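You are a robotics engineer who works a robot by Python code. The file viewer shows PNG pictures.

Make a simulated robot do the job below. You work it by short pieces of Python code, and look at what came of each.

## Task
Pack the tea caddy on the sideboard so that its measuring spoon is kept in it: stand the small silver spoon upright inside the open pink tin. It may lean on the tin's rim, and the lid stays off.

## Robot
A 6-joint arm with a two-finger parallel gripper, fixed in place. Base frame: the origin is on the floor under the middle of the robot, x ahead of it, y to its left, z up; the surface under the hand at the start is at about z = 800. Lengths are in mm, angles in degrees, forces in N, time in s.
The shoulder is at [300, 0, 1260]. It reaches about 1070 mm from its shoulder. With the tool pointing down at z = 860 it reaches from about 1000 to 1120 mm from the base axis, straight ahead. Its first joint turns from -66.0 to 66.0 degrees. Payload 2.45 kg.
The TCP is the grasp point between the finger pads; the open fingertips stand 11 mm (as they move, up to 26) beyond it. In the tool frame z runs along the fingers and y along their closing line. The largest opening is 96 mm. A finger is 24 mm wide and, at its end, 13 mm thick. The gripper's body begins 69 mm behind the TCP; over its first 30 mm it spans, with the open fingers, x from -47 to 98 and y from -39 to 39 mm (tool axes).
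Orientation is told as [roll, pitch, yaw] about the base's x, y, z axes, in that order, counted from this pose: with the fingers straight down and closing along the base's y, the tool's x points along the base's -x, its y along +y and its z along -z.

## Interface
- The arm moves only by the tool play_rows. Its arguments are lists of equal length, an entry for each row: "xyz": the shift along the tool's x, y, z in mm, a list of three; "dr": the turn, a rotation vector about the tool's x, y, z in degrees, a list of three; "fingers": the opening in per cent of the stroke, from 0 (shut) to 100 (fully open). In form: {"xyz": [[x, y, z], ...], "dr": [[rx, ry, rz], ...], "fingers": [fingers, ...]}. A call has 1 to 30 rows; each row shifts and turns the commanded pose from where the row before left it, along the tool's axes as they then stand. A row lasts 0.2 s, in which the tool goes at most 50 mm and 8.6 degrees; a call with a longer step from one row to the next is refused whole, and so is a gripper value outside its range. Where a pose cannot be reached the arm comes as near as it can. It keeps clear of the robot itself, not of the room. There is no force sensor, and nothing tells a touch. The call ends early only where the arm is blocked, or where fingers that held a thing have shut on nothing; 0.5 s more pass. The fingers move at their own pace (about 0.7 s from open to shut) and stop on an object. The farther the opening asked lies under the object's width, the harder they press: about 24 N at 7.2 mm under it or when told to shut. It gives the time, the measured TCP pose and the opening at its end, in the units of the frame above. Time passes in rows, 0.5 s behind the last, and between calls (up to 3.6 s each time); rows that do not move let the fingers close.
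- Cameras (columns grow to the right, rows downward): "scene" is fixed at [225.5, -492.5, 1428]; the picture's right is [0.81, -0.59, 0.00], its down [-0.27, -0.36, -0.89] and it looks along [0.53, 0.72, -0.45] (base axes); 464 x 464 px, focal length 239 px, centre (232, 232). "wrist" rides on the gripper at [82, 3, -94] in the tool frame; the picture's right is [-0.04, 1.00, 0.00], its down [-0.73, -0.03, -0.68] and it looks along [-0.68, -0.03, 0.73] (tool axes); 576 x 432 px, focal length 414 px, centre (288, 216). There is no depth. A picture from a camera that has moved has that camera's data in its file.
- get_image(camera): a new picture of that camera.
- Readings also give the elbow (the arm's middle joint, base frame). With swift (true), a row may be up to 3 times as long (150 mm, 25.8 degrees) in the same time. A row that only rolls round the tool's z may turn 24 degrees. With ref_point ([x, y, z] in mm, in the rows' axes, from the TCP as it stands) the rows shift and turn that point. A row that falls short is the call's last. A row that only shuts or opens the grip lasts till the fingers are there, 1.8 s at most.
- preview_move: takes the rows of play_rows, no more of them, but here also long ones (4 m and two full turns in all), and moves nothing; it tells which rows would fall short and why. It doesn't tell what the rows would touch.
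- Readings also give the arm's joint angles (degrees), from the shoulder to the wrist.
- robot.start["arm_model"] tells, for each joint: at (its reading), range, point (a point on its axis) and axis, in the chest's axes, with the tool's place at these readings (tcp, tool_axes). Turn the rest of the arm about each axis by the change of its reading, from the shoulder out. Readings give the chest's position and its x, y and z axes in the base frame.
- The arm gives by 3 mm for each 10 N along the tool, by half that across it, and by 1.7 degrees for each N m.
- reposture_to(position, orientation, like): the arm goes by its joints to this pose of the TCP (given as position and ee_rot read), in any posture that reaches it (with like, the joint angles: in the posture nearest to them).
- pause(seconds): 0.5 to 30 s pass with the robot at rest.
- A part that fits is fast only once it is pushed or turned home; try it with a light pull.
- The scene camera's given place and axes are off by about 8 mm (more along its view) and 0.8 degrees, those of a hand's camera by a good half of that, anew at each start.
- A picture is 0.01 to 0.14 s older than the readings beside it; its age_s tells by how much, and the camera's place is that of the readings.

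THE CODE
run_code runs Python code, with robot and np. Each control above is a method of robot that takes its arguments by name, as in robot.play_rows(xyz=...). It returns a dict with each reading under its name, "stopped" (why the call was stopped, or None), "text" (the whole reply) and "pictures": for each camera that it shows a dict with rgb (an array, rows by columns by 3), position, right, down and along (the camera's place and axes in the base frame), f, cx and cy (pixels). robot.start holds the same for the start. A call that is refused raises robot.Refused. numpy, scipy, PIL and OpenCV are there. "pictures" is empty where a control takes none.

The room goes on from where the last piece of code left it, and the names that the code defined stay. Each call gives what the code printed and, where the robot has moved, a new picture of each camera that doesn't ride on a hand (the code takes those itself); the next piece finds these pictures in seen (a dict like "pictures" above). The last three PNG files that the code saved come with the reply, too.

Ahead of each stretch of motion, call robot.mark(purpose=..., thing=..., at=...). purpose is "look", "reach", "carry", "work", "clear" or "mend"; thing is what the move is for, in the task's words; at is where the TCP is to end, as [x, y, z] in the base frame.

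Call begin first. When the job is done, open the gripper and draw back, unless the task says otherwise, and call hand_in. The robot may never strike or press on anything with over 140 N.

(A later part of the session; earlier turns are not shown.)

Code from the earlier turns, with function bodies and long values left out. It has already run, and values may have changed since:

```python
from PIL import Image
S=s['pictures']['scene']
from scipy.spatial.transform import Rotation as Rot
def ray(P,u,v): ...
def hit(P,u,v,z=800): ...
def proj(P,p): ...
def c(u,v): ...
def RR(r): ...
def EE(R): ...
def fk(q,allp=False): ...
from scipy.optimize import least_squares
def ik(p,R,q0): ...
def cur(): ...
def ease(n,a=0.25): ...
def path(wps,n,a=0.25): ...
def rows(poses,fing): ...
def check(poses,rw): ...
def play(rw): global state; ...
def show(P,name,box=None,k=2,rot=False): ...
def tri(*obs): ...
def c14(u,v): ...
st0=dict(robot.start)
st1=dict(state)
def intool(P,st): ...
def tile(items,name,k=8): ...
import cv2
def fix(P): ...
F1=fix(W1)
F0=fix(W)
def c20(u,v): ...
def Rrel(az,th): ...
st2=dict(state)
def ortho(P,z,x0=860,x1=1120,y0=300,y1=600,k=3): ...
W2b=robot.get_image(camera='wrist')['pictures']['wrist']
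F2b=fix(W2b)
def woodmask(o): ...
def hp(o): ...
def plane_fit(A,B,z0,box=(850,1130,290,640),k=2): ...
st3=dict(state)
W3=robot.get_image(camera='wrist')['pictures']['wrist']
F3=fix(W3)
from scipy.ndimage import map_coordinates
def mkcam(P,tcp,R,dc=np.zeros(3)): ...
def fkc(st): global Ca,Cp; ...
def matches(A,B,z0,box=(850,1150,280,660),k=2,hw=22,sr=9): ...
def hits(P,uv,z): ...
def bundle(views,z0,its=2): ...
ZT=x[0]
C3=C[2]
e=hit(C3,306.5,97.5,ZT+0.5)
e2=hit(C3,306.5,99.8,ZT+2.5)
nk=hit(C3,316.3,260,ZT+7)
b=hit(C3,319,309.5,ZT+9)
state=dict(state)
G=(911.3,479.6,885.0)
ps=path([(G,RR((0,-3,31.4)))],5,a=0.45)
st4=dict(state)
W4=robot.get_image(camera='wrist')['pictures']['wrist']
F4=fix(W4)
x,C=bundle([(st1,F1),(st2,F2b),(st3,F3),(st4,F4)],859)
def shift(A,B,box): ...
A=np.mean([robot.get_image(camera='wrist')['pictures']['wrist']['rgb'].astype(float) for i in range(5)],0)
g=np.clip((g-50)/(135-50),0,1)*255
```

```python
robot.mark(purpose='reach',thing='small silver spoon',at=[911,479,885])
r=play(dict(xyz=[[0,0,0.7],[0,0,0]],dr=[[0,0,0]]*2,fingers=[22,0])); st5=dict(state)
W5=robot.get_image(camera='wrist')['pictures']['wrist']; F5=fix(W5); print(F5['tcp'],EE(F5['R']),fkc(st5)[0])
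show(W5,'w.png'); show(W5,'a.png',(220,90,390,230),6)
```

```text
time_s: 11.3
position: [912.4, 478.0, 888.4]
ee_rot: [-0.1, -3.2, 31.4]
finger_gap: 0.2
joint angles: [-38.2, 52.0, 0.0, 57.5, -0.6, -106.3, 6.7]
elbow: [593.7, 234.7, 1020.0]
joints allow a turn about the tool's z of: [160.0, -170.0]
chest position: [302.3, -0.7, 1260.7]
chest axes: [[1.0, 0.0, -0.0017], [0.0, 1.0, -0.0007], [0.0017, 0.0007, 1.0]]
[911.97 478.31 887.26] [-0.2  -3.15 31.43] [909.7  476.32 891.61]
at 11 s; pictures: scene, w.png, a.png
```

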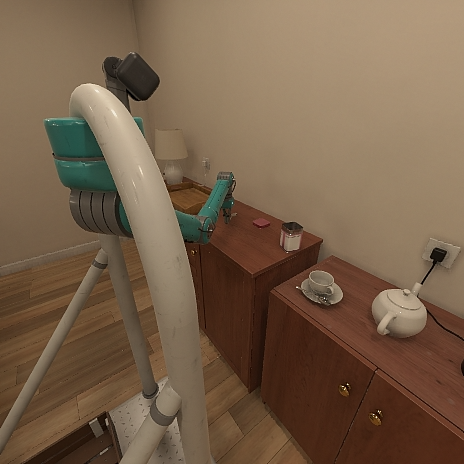

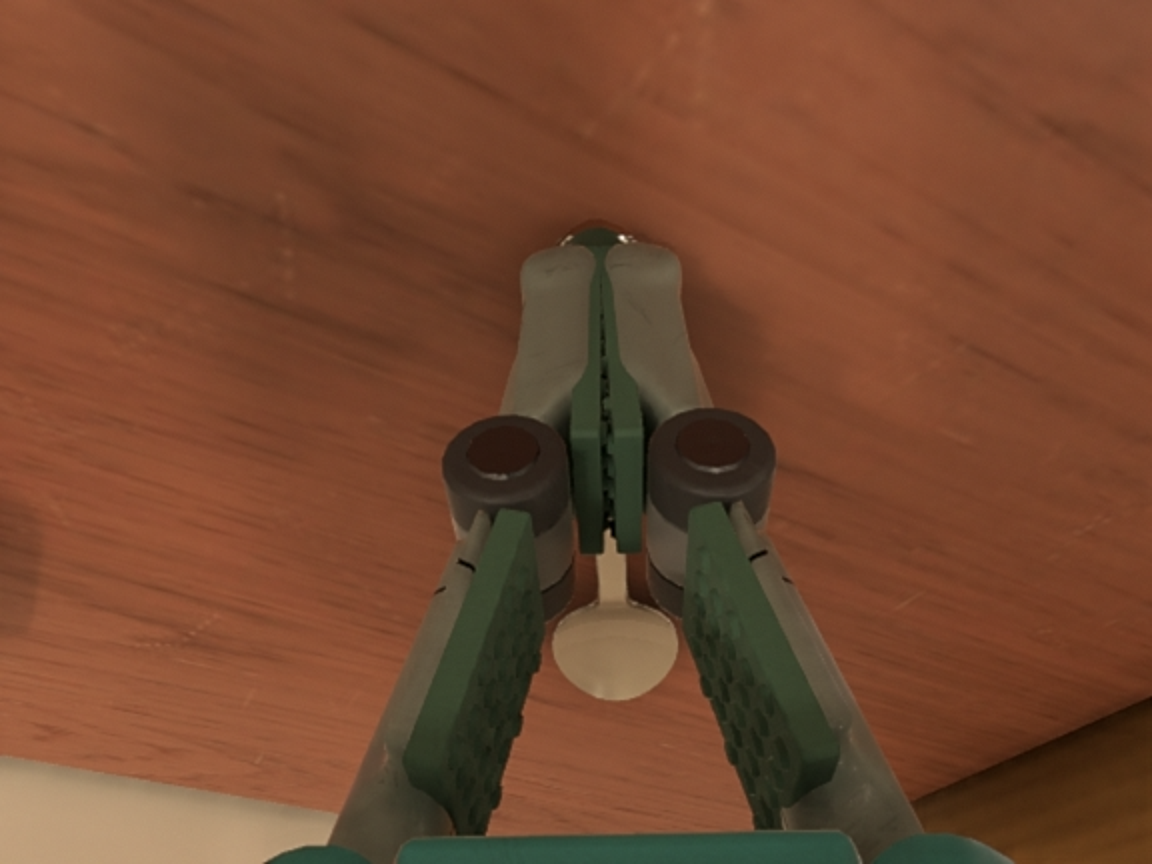

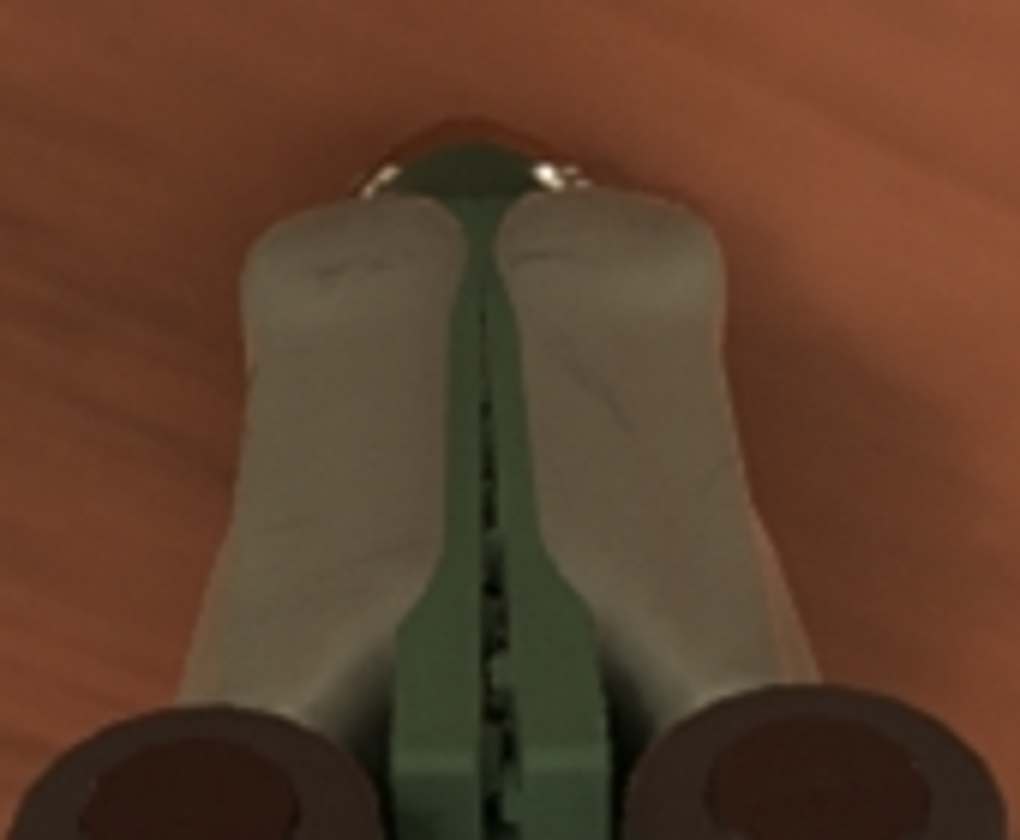

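```python
V=[(st1,F1),(st2,F2b),(st3,F3),(st4,F4),(st5,F5)]
x,C=bundle(V,857.5,1); ZT=x[0]; print([c_['tcp'] for c_ in C])
E=hit(C[3],304.3,112.5,ZT+0.5); az=np.radians(31.4); ax=np.array([np.cos(az),np.sin(az),0]); lat=np.array([-ax[1],ax[0],0])
def edges(P,s,z):
    t=np.arange(-22,22,.05); pts=E+np.outer(t,lat)+s*ax; pts[:,2]=z
    q=pts-P['position']; d=q@P['along']; u=P['cx']+P['f']*(q@P['right'])/d-.5; v=P['cy']+P['f']*(q@P['down'])/d-.5
    im=P['rgb'].astype(float); f=map_coordinates(im[...,1]-0.58*im[...,0],[v,u],order=1)
    g=np.gradient(cv2.GaussianBlur(f[:,None],(0,0),5)[:,0]); lim=np.abs(t)<(11 if s<98 else 21)
    return t[np.argmax(g*lim)],t[np.argmin(g*lim)]
for s in (4,7,10,13,16,20,24,28,32,36,40,50,60,80,95,120,130,140):
    es=[edges(C[i],s,ZT+3) for i in (1,2,3)]
    out=[]
    for side in (0,1):
        sl=[(es[k][side]-(C[i]['position']-E)@lat)/(ZT+3-C[i]['position'][2]) for k,i in enumerate((1,2))]
        out.append(3+(es[1][side]-es[0][side])/(sl[0]-sl[1]))
    print(s,np.array(es).ravel(),np.array(out))
print('end top',tri((C[2],306.5,99.8),(C[3],304.3,116.2)),'end low',tri((C[2],306.5,97.3),(C[3],304.3,112.3)),'bowl tip',tri((C[2],319,309.6),(C[3],309,354)))
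```

```text
{(0, 1): 125, (0, 2): 99, (0, 3): 61, (0, 4): 93, (1, 2): 45, (1, 3): 28, (1, 4): 71, (2, 3): 140, (2, 4): 110, (3, 4): 134} z 856.793971800323 1.0191396956670316 dc [ 0.02 -0.32 -0.13] [0.07 0.06 0.3 ] rms 0.5433130055352373
[[ 0.12 -0.03 -0.57  0.04  0.01  0.02]
 [ 0.86 -0.74 -0.28 -0.07 -0.04 -0.02]
 [-0.71  0.66  0.02 -0.02 -0.01  0.  ]
 [ 0.04 -0.   -0.25  0.06  0.02 -0.  ]
 [-0.31  0.11  0.42 -0.01  0.02  0.02]]
[array([887.33, 429.18, 962.64]), array([907.15, 420.23, 922.  ]), array([899.39, 469.24, 918.2 ]), array([911.57, 478.51, 886.18]), array([911.88, 478.26, 888.25])]
4 [-9.    4.7  -6.65  6.5  -7.3   6.2 ] [-6.43 -4.16]
7 [-10.     5.3   -8.25   7.7   -7.85   7.1 ] [-3.9  -6.72]
10 [-9.8   5.45 -8.25  7.8  -7.7   7.15] [-3.08 -6.5 ]
13 [-9.15  5.45 -8.35  7.75 -7.95  7.2 ] [-0.08 -6.29]
16 [-8.2   5.7  -8.25  7.8  -8.2   7.65] [ 3.19 -5.43]
20 [-6.95  5.65 -8.15  7.85 -8.2   7.75] [ 7.38 -5.86]
24 [-5.75  5.6  -7.95  7.65 -7.9   7.7 ] [10.83 -5.22]
28 [-4.45  5.45 -7.45  7.3  -7.45  7.4 ] [13.47 -4.37]
32 [-3.2   5.05 -7.05  7.05 -6.95  6.95] [16.17 -5.01]
36 [-1.7   4.65 -6.55  6.55 -6.55  6.4 ] [19.21 -4.58]
40 [-0.5   4.5  -5.85  6.15 -6.05  6.05] [20.68 -3.54]
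50 [-7.95  4.5  -4.95  5.55 -5.    5.6 ] [-9.28 -1.09]
60 [ -7.5  -10.05  -4.25   5.    -4.35   5.15] [-10.4  -91.53]
80 [-9.5  -8.35 -3.15  4.2  -3.05  4.3 ] [-25.76 -68.02]
95 [-0.5  10.9  -2.3   4.05 -2.25  4.3 ] [ 9.49 24.97]
120 [ -8.45  15.55 -13.45  15.7  -12.7   15.35] [19.6   2.43]
130 [-15.9  -12.1  -15.85  18.25 -15.8   18.2 ] [   2.81 -592.28]
140 [-15.25  -9.85 -14.85  17.35 -15.3   18.05] [   1.48 -369.42]
end top (array([899.4 , 472.34, 861.01]), [0.0, 0.0]) end low (array([901.78, 473.93, 854.49]), [0.1, 0.1]) bowl tip (array([1030.2 ,  553.06,  865.38]), [0.1, 0.1])
at 11 s; pictures: none, as the robot has not moved
```

```python
robot.mark(purpose='mend',thing='small silver spoon',at=[912,479,883])
r=play(dict(xyz=[[0,0,-3.5],[0,0,0],[-0.5,0.3,4.5],[0,0,2.2]],dr=[[0,0,0]]*4,fingers=[0,28,28,28])); st6=dict(state)
W6=robot.get_image(camera='wrist')['pictures']['wrist']; F6=fix(W6); print(F6['tcp'],EE(F6['R']),fkc(st6)[0])
show(W6,'a.png',(180,80,430,230),5)
V.append((st6,F6)); x,C=bundle(V,857,1); print([c_['tcp'] for c_ in C])
```

```text
time_s: 13.1
position: [913.2, 477.7, 886.9]
ee_rot: [-0.5, -3.3, 31.4]
finger_gap: 27.9
joint angles: [-38.2, 52.2, 0.0, 56.9, -0.8, -105.8, 6.6]
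elbow: [595.6, 235.6, 1023.8]
joints allow a turn about the tool's z of: [160.0, -170.0]
chest position: [302.1, -1.0, 1260.8]
chest axes: [[1.0, -0.0001, -0.0016], [0.0001, 1.0, -0.0005], [0.0016, 0.0005, 1.0]]
[913.27 477.02 885.96] [-0.31 -3.14 31.41] [911.52 476.6  890.51]
{(0, 1): 128, (0, 2): 98, (0, 3): 61, (0, 4): 93, (0, 5): 73, (1, 2): 46, (1, 3): 29, (1, 4): 72, (1, 5): 34, (2, 3): 142, (2, 4): 111, (2, 5): 147, (3, 4): 135, (3, 5): 170, (4, 5): 156} z 856.9809296421066 0.9125174428031164 dc [-0.01 -0.32 -0.29] [0.06 0.05 0.29] rms 0.5411104233019898
[[ 0.22 -0.13 -0.73  0.05  0.02  0.01]
 [ 0.93 -0.82 -0.4  -0.07 -0.04 -0.02]
 [-0.76  0.52 -0.1  -0.03 -0.01 -0.01]
 [-0.08 -0.15 -0.3   0.05  0.02 -0.01]
 [-0.43 -0.03  0.36 -0.02  0.02  0.01]
 [ 0.12  0.61  0.1   0.02 -0.02  0.03]]
[array([887.43, 429.08, 962.48]), array([907.23, 420.15, 921.87]), array([899.34, 469.09, 918.08]), array([911.45, 478.36, 886.13]), array([911.75, 478.13, 888.19]), array([913.35, 477.97, 886.52])]
at 13 s; pictures: scene, a.png
```

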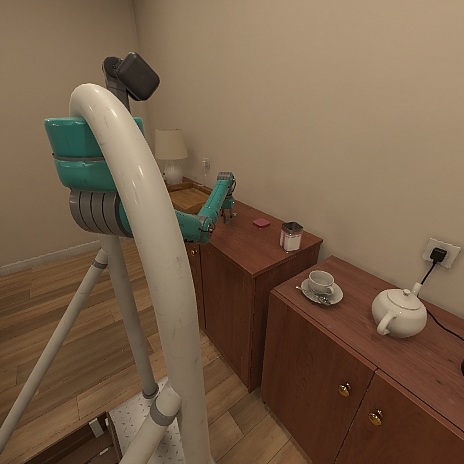

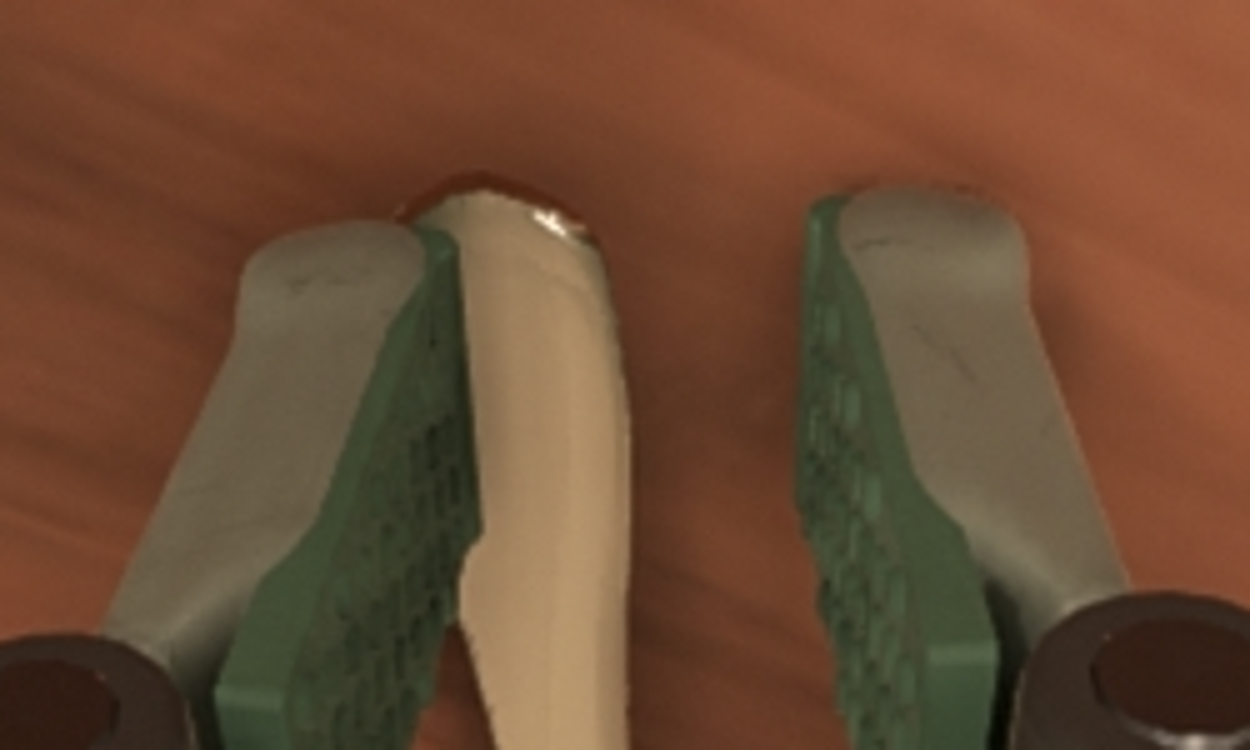

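```python
ZT=858.5
show(W6,'w.png')
Image.fromarray(np.hstack([ortho(C[0],ZT,880,1160,290,590),ortho(C[1],ZT,880,1160,290,590)])).save('o.png')
Image.fromarray(np.hstack([ortho(C[3],ZT+2.5,885,1055,445,575,5),ortho(C[5],ZT+2.5,885,1055,445,575,5)])).save('o2.png')
```

```text
at 13 s; pictures: w.png, o.png, o2.png
```

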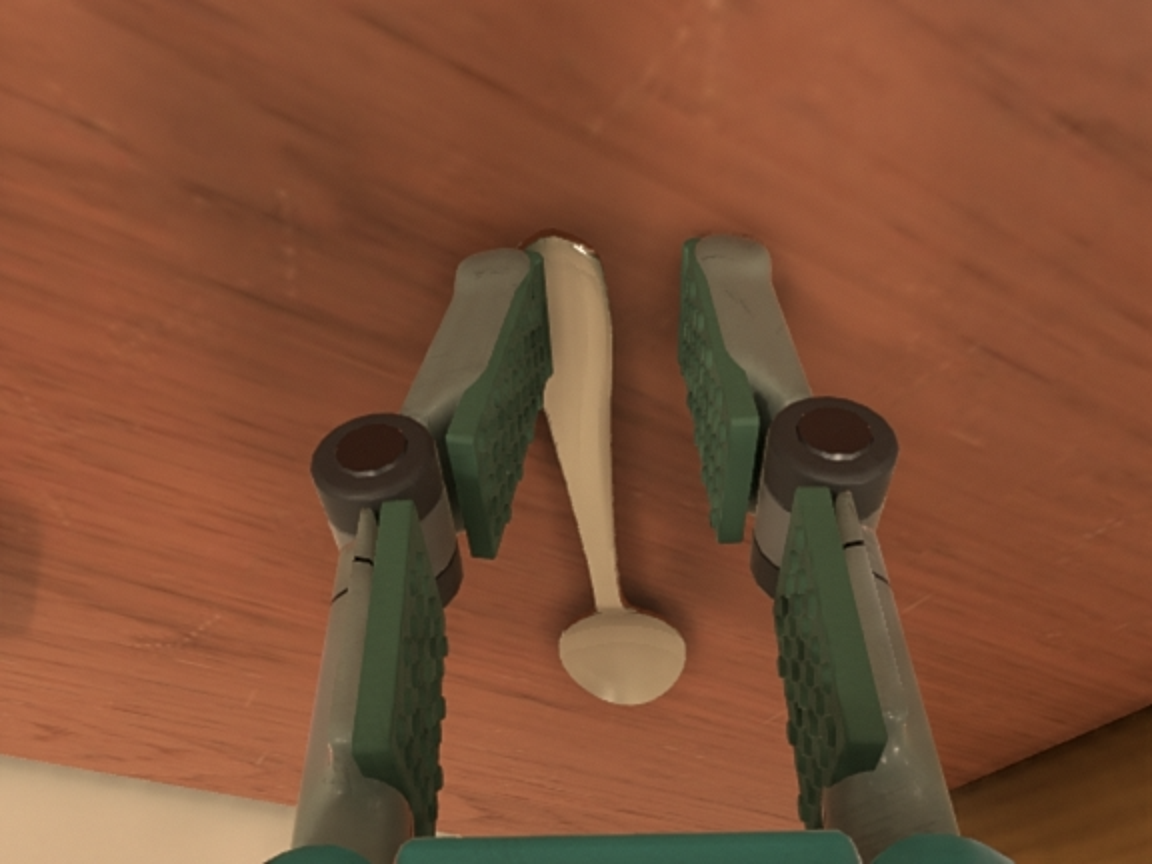

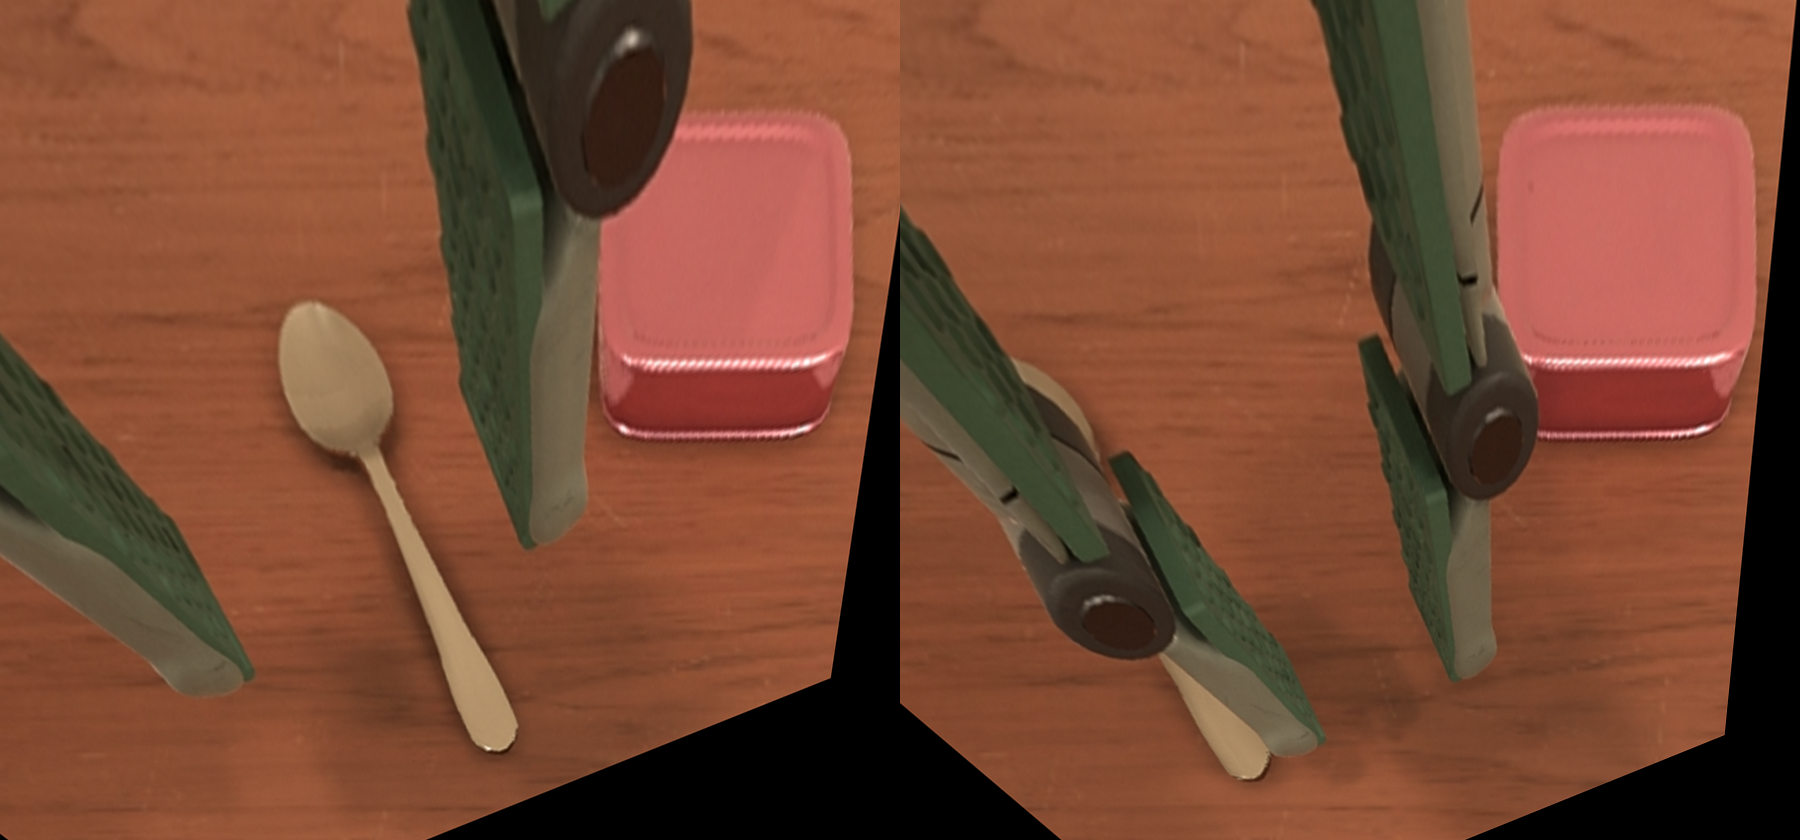

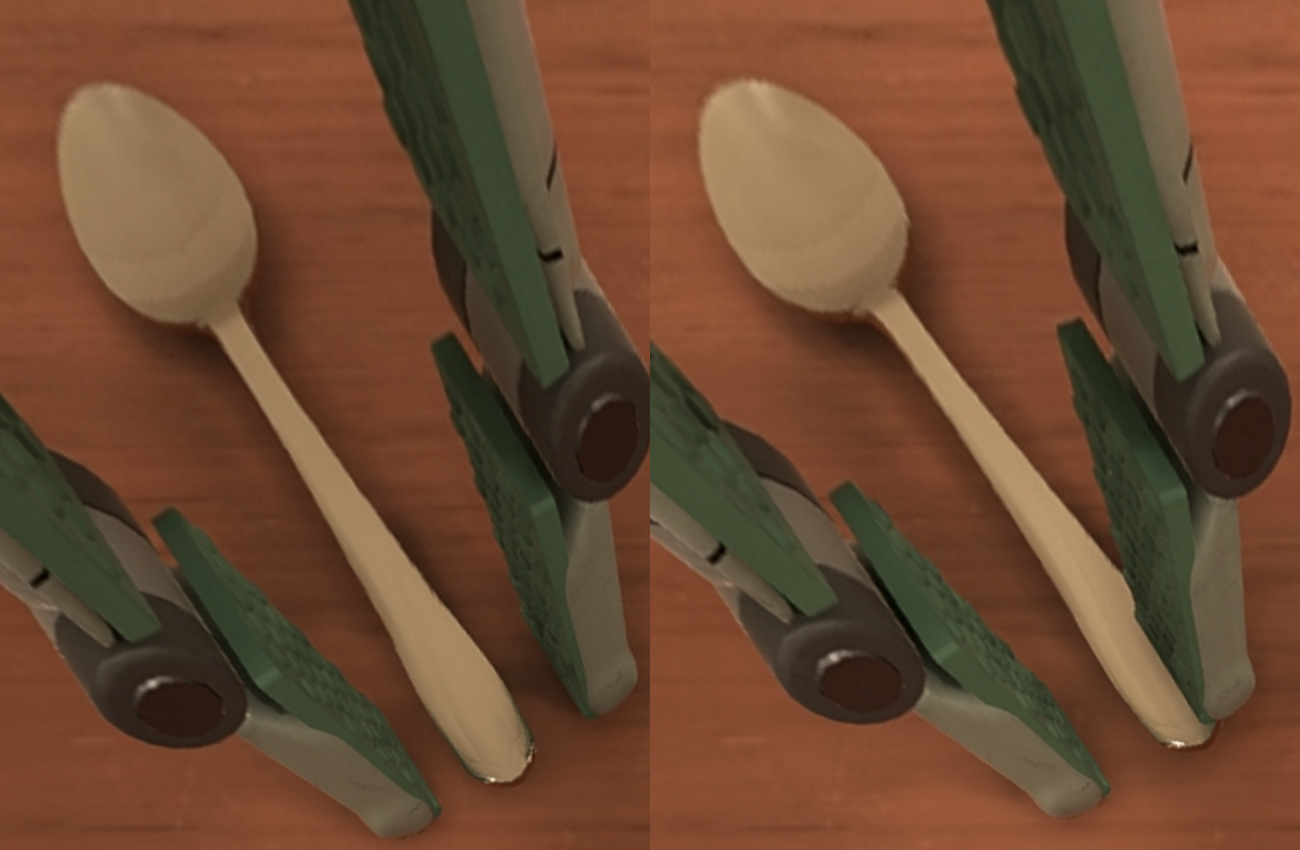

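```python
def tp(st,l): return np.array(st['position'])+RR(st['ee_rot'])@np.array(l,float)
def c7(u,v): return 180+u/7,150+v/7
cor=[((909.3,424.3,860),c14(170,380)),(hit(C[0],282,221,866),c14(362,220)),((1018,317,858.5),c14(565,408)),
     (tp(st0,(0,-53,11)),c(1130,718)),(tp(st0,(0,53,11)),c(972,636)),(tp(st1,(0,-32,23.7)),c7(376,460)),(tp(st1,(0,32,23.7)),c7(303,440))]
lines=[(hit(C[2],1,336,ZT),hit(C[2],400,404,ZT),[c14(240,2),c14(1305,490)]),(hit(F0,125,314,800),hit(F0,490,304,800),[c(1200,690),c7(1070,735)])]
def pert(P,dp,dr):
    Q=dict(P); R=Rot.from_rotvec(np.radians(dr)).as_matrix(); Q['position']=np.array(P['position'])+dp
    for kk in ('right','down','along'): Q[kk]=R@P[kk]
    return Q
def f(x):
    Q=pert(S,x[:3],x[3:]); e=[(proj(Q,p)-np.array(uv))/0.6 for p,uv in cor]
    for (a,b,uvs),sg in zip(lines,(.7,1.5)):
        a,b=proj(Q,a),proj(Q,b); d=(b-a)/np.linalg.norm(b-a); e.append(np.array([(d[0]*(uv[1]-a[1])-d[1]*(uv[0]-a[0]))/sg for uv in uvs]))
    return np.r_[np.concatenate(e),x[:3]/8,x[3:]/.8]
r_=least_squares(f,np.zeros(6)); print(r_.x,r_.fun); SC=pert(S,r_.x[:3],r_.x[3:])
print('base',[hit(SC,*c20(u,v),ZT) for u,v in [(345,825),(190,690),(605,765)]])
for h in (100,105,110,115): print(h,[hit(SC,*c20(u,v),ZT+h) for u,v in [(400,362),(243,245),(490,197),(665,305)]])
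e=hit(C[5],276.5,118,ZT+2.5); b=hit(C[5],314,352,866); print(e,b,np.degrees(np.arctan2(*(b-e)[[1,0]])))
```

```text
[ 2.   -6.97  5.02 -0.58  0.69 -0.16] [ 0.2  -0.04 -1.32  0.77  0.83 -0.05 -0.08  0.29  0.44  0.02  0.36 -1.46
  0.02 -0.58  1.68 -0.57 -0.06  0.97  0.25 -0.87  0.63 -0.72  0.87 -0.2 ]
base [array([951.59,  73.34, 858.5 ]), array([966.49, 134.01, 858.5 ]), array([1017.29,   55.26,  858.5 ])]
100 [array([974.89,  92.27, 958.5 ]), array([990.9, 152.9, 958.5]), array([1055.59,  136.25,  958.5 ]), array([1042.87,   75.75,  958.5 ])]
105 [array([967.01,  86.04, 963.5 ]), array([982.86, 146.03, 963.5 ]), array([1046.86,  129.55,  963.5 ]), array([1034.28,   69.69,  963.5 ])]
110 [array([959.14,  79.8 , 968.5 ]), array([974.82, 139.15, 968.5 ]), array([1038.14,  122.85,  968.5 ]), array([1025.69,   63.63,  968.5 ])]
115 [array([951.26,  73.57, 973.5 ]), array([966.77, 132.28, 973.5 ]), array([1029.41,  116.16,  973.5 ]), array([1017.1 ,   57.56,  973.5 ])]
[906.38 464.58 861.  ] [1028.52  554.18  866.  ] 36.26465692807364
at 13 s; pictures: none, as the robot has not moved
```

```python
state=dict(state); state['position']=[911.75,480.2,881.5]; state['ee_rot']=[0,-3,31.4]
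ps=[(np.array([912.2,479.6,890.]),RR((0,-3,31.4))),(np.array([913,479,896.]),RR((0,-2.8,31.8))),(np.array([918,477,898.]),RR((0,-1.5,34.5))),(np.array([921.5,475.7,896.]),RR((0,-0.5,36.3)))]
robot.mark(purpose='mend',thing='small silver spoon',at=[921.5,475.7,896])
r=play(rows(ps,[28,28,32,32])); st7=dict(state)
W7=robot.get_image(camera='wrist')['pictures']['wrist']; F7=fix(W7); print(F7['tcp'],EE(F7['R']),fkc(st7)[0])
show(W7,'w.png')
V.append((st7,F7)); x,C=bundle(V,857,1); print([c_['tcp'] for c_ in C])
```

```text
time_s: 14.5
position: [923.0, 473.1, 895.5]
ee_rot: [0.3, -0.6, 36.4]
finger_gap: 30.3
joint angles: [-37.2, 55.1, 0.0, 52.5, 0.2, -106.8, 0.9]
elbow: [610.6, 234.2, 1041.3]
joints allow a turn about the tool's z of: [170.0, -170.0]
chest position: [302.6, -0.3, 1260.6]
chest axes: [[1.0, 0.0, -0.002], [0.0, 1.0, -0.0009], [0.002, 0.0009, 1.0]]
[922.76 473.09 893.71] [ 0.31 -0.51 36.45] [921.22 472.02 898.75]
{(0, 1): 128, (0, 2): 98, (0, 3): 61, (0, 4): 93, (0, 5): 73, (0, 6): 69, (1, 2): 46, (1, 3): 29, (1, 4): 72, (1, 5): 34, (1, 6): 28, (2, 3): 142, (2, 4): 111, (2, 5): 147, (2, 6): 123, (3, 4): 135, (3, 5): 170, (3, 6): 151, (4, 5): 156, (4, 6): 141, (5, 6): 157} z 857.2284987182259 0.8560477252192749 dc [-0.   -0.34 -0.26] [0.05 0.04 0.27] rms 0.5034041559292898
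[[ 0.26 -0.16 -0.78  0.06  0.03  0.01]
 [ 0.92 -0.84 -0.42 -0.05 -0.03 -0.02]
 [-0.74  0.43 -0.09 -0.02 -0.   -0.01]
 [-0.08 -0.24 -0.24  0.06  0.03 -0.01]
 [-0.43 -0.12  0.41 -0.01  0.03  0.01]
 [ 0.11  0.52  0.16  0.04 -0.01  0.03]
 [-0.05  0.4  -0.44 -0.07 -0.06  0.01]]
[array([887.46, 429.04, 962.43]), array([907.21, 420.13, 921.85]), array([899.36, 469.01, 918.08]), array([911.45, 478.27, 886.19]), array([911.76, 478.04, 888.24]), array([913.35, 477.88, 886.59]), array([922.83, 473.5 , 894.16])]
at 15 s; pictures: scene, w.png
```

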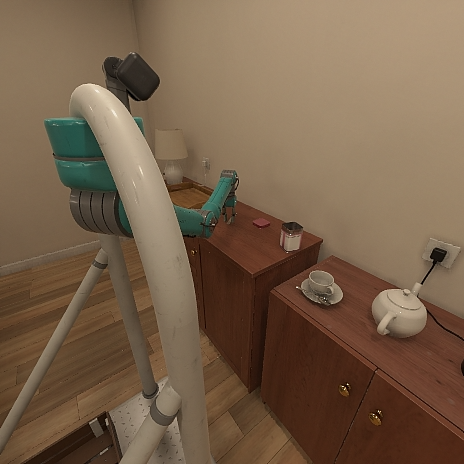

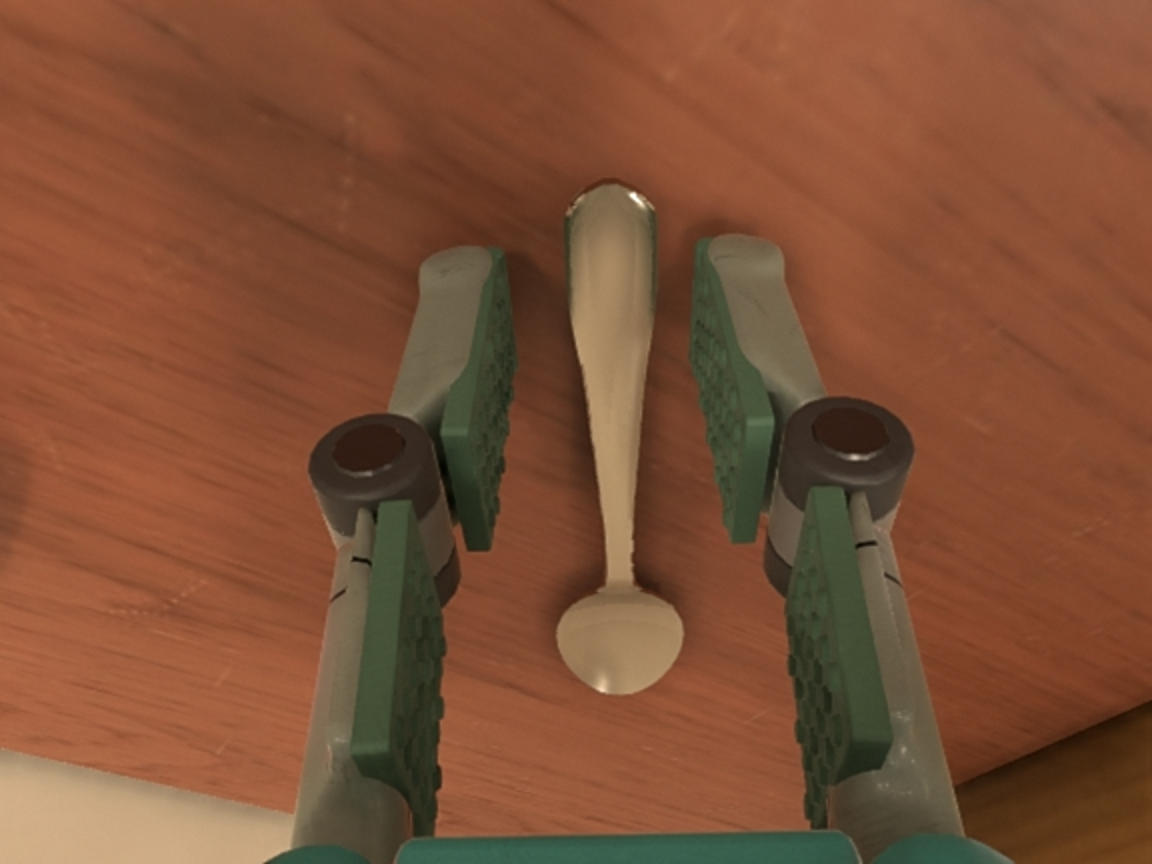

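```python
e=hit(C[6],305.5,91.5,861); b=hit(C[6],309.5,347,866); u_=(b-e)/np.linalg.norm(b-e); g_=e+19.5*u_
dl=C[6]['R'].T@(g_-C[6]['tcp']); print(e,b,dl)
robot.mark(purpose='mend',thing='small silver spoon',at=[922.5,474.5,884])
r=play(dict(xyz=[[dl[0]*.7,dl[1]*.7,6.5],[dl[0]*.3,dl[1]*.3,3.2],[0,0,1.8]],dr=[[0.2,0,0],[0,0,0],[0,0,0]],fingers=[32]*3)); st8=dict(state)
W8=robot.get_image(camera='wrist')['pictures']['wrist']; F8=fix(W8); print(F8['tcp'],EE(F8['R']),fkc(st8)[0])
show(W8,'a.png',(180,80,430,230),5)
V.append((st8,F8)); x,C=bundle(V,857,1); print([c_['tcp'] for c_ in C])
```

```text
[906.95 464.   861.  ] [1028.63  554.94  866.  ] [-0.75  1.78 32.54]
time_s: 15.3
position: [922.2, 477.1, 888.3]
ee_rot: [-0.2, -0.9, 36.4]
finger_gap: 30.3
joint angles: [-37.5, 54.8, 0.0, 51.7, -0.2, -105.6, 1.0]
elbow: [604.4, 235.3, 1037.6]
joints allow a turn about the tool's z of: [170.0, -170.0]
chest position: [302.4, -0.5, 1260.7]
chest axes: [[1.0, 0.0, -0.0018], [0.0, 1.0, -0.0008], [0.0018, 0.0008, 1.0]]
[922.41 474.94 885.17] [-0.18 -0.73 36.44] [920.06 474.33 889.52]
{(0, 1): 128, (0, 2): 98, (0, 3): 61, (0, 4): 93, (0, 5): 73, (0, 6): 69, (0, 7): 57, (1, 2): 46, (1, 3): 29, (1, 4): 72, (1, 5): 34, (1, 6): 28, (1, 7): 27, (2, 3): 142, (2, 4): 111, (2, 5): 147, (2, 6): 123, (2, 7): 88, (3, 4): 135, (3, 5): 170, (3, 6): 151, (3, 7): 120, (4, 5): 156, (4, 6): 141, (4, 7): 128, (5, 6): 157, (5, 7): 126, (6, 7): 141} z 857.6026917009619 0.8030154624337965 dc [-0.01 -0.32 -0.29] [0.05 0.04 0.26] rms 0.4839802762508656
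[[ 0.34 -0.03 -0.82  0.07  0.03  0.01]
 [ 0.92 -0.69 -0.41 -0.05 -0.03 -0.02]
 [-0.76  0.47 -0.07 -0.01 -0.   -0.01]
 [-0.14 -0.21 -0.15  0.06  0.02 -0.01]
 [-0.49 -0.09  0.5  -0.    0.03  0.01]
 [ 0.04  0.55  0.25  0.04 -0.01  0.03]
 [-0.16  0.46 -0.38 -0.07 -0.06  0.01]
 [ 0.24 -0.45 -0.69 -0.02  0.    0.  ]]
[array([887.55, 429.17, 962.39]), array([907.22, 420.28, 921.87]), array([899.35, 469.05, 918.11]), array([911.38, 478.3 , 886.28]), array([911.69, 478.07, 888.33]), array([913.28, 477.91, 886.68]), array([922.72, 473.55, 894.22]), array([922.54, 475.57, 886.04])]
at 15 s; pictures: scene, a.png
```

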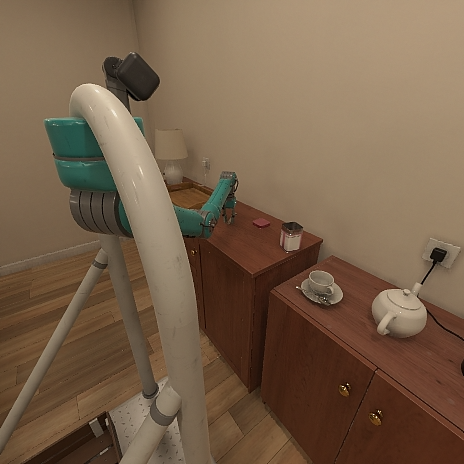

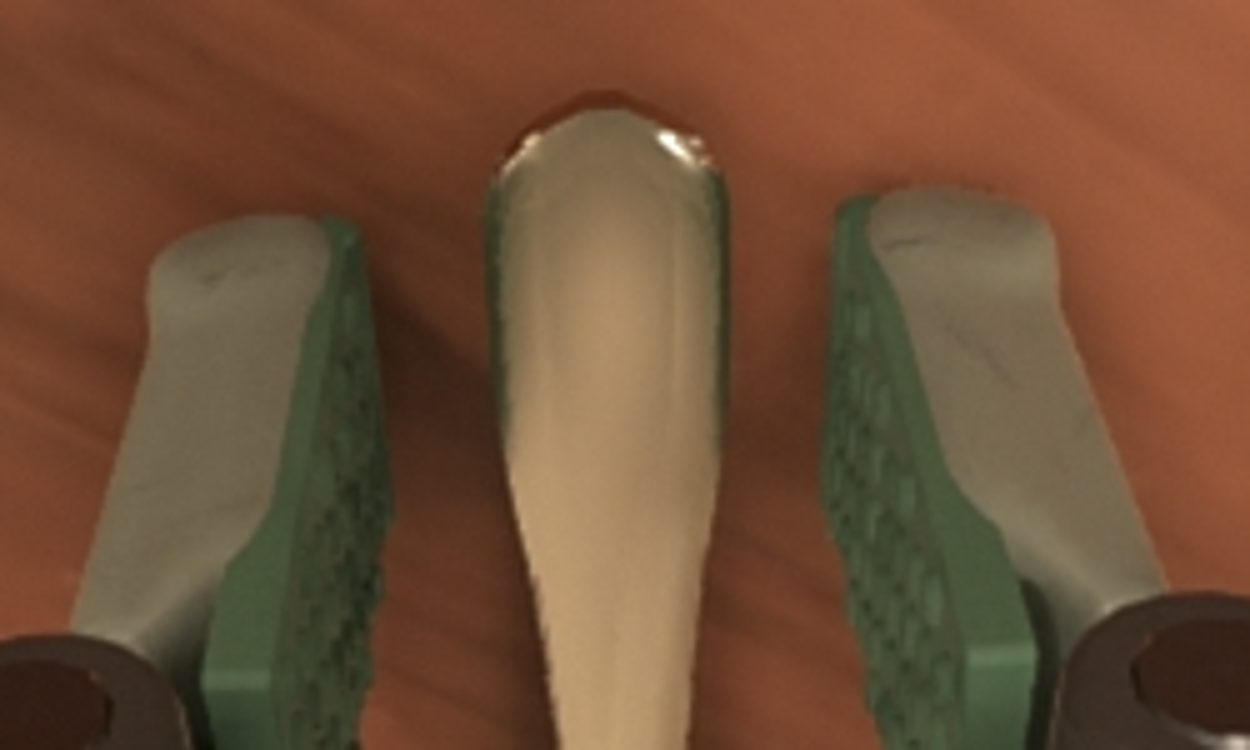

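```python
robot.mark(purpose='mend',thing='small silver spoon',at=[922.5,475.5,886])
r=play(dict(xyz=[[0,0,0]]*4,dr=[[0,0,0]]*4,fingers=[23,16.5,12.6,12.6])); st9=dict(state)
W9=robot.get_image(camera='wrist')['pictures']['wrist']; F9=fix(W9); print(F9['tcp'],EE(F9['R']),fkc(st9)[0])
show(W9,'a.png',(180,80,430,230),5); show(W9,'w.png')
x2,C2=bundle(V[2:]+[(st9,F9)],858,1); print([c_['tcp'] for c_ in C2])
```

```text
time_s: 17.3
position: [922.1, 476.8, 888.4]
ee_rot: [0.0, -0.7, 36.4]
finger_gap: 16.2
joint angles: [-37.4, 54.9, 0.0, 51.5, 0.0, -105.7, 1.0]
elbow: [610.2, 236.9, 1040.5]
joints allow a turn about the tool's z of: [170.0, -170.0]
chest position: [302.4, -0.5, 1260.7]
chest axes: [[1.0, 0.0, -0.0018], [0.0, 1.0, -0.0008], [0.0018, 0.0008, 1.0]]
[922.57 473.61 886.62] [ 0.08 -0.57 36.42] [920.23 473.68 889.5 ]
{(0, 1): 139, (0, 2): 110, (0, 3): 143, (0, 4): 120, (0, 5): 89, (0, 6): 84, (1, 2): 132, (1, 3): 167, (1, 4): 146, (1, 5): 120, (1, 6): 114, (2, 3): 151, (2, 4): 136, (2, 5): 122, (2, 6): 160, (3, 4): 152, (3, 5): 123, (3, 6): 112, (4, 5): 138, (4, 6): 133, (5, 6): 137} z 862.4189503362511 1.5943887890955237 dc [-0.02 -0.32 -0.62] [0.05 0.05 0.38] rms 0.480292796582231
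[[ 0.31  0.4  -0.91  0.01  0.01 -0.01]
 [ 0.25 -0.52  0.16  0.08  0.02 -0.01]
 [-0.11 -0.39  0.74  0.01  0.03  0.01]
 [ 0.38  0.25  0.55  0.06 -0.01  0.03]
 [-0.49  0.57 -0.53 -0.07 -0.07  0.  ]
 [-0.08 -0.43 -0.51 -0.02 -0.   -0.  ]
 [-0.25  0.12 -1.22 -0.05 -0.    0.02]]
[array([900.41, 468.97, 917.27]), array([911.77, 477.99, 886.59]), array([912.07, 477.76, 888.57]), array([913.61, 477.62, 886.97]), array([922.39, 473.66, 894.07]), array([922.23, 475.59, 886.23]), array([922.09, 475.32, 886.29])]
at 17 s; pictures: scene, a.png, w.png
```

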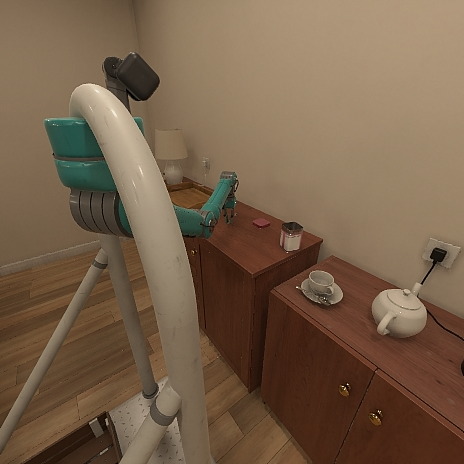

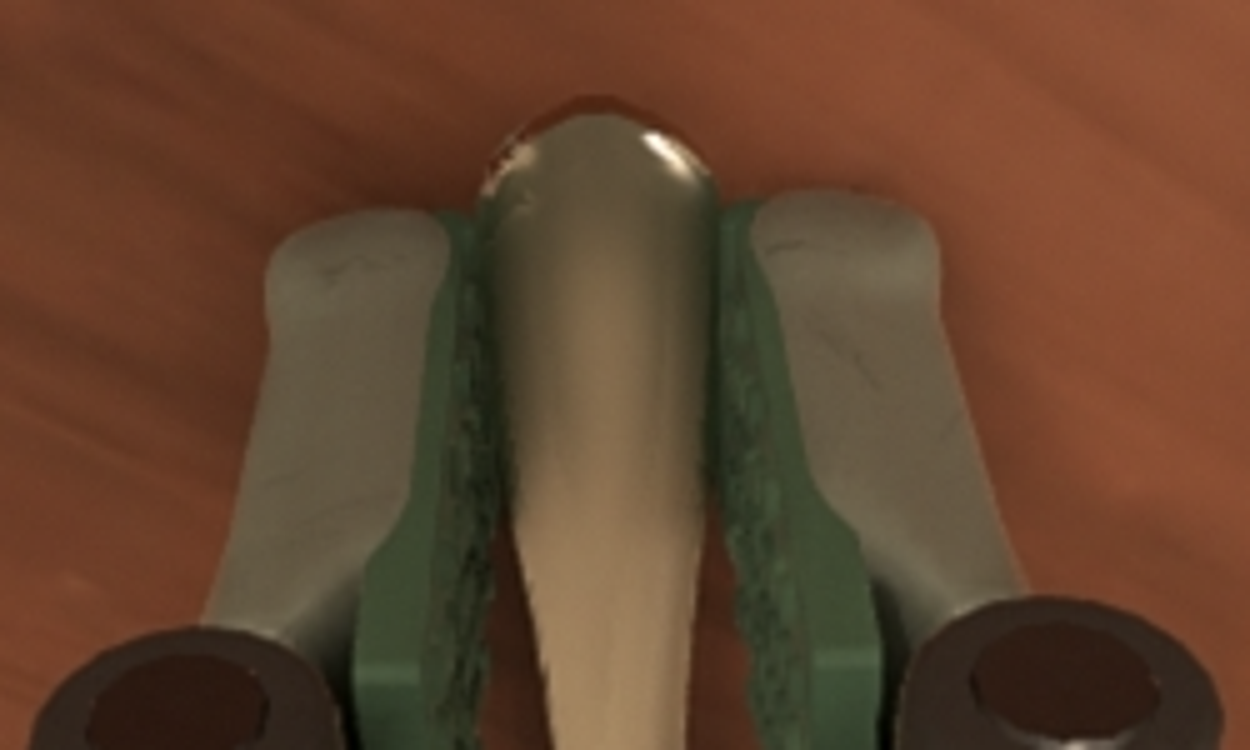

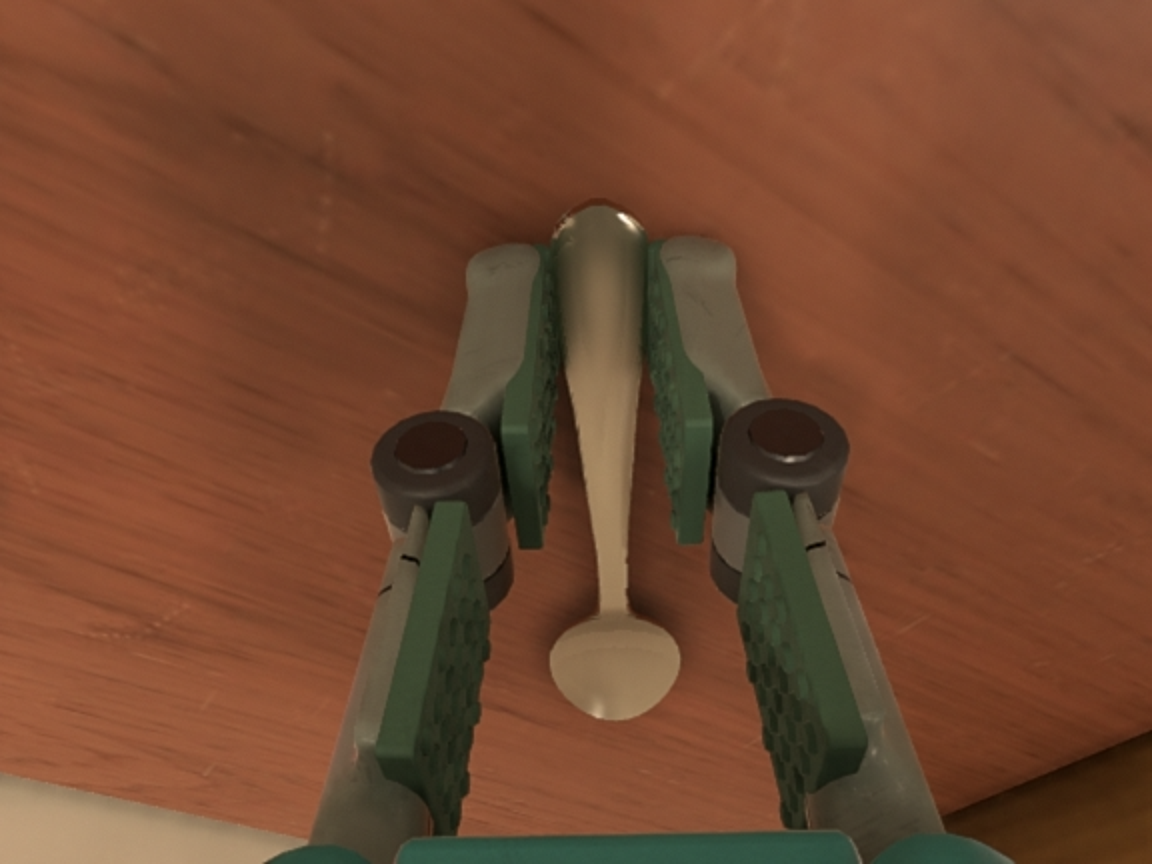

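```python
ZT=860.4
robot.mark(purpose='carry',thing='small silver spoon',at=[922,475,908])
r=play(dict(xyz=[[0,0,-3],[0,0,-6],[0,0,-10],[0,0,-6]],dr=[[0,0,0],[0,0,0],[0,-1,0],[0,-1,0]],fingers=[12.6]*4)); st10=dict(state)
W10=robot.get_image(camera='wrist')['pictures']['wrist']; F10=fix(W10); print(F10['tcp'],EE(F10['R']))
show(W10,'w.png')
S10=robot.get_image(camera='scene')['pictures']['scene']; show(S10,'s.png',(200,180,320,260),10)
```

```text
time_s: 18.3
position: [920.8, 475.3, 903.2]
ee_rot: [-0.2, -1.6, 36.3]
finger_gap: 10.6
joint angles: [-37.5, 54.7, 0.0, 54.4, -0.3, -107.4, 1.1]
elbow: [607.1, 237.3, 1037.4]
joints allow a turn about the tool's z of: [170.0, -170.0]
chest position: [302.6, -0.4, 1260.6]
chest axes: [[1.0, 0.0, -0.002], [0.0, 1.0, -0.0009], [0.002, 0.0009, 1.0]]
stopped in row 4: the held thing left the tool; the commanded pose is now the measured one
[922.42 474.86 902.51] [-0.12 -1.58 36.38]
at 18 s; pictures: scene, w.png, s.png
```

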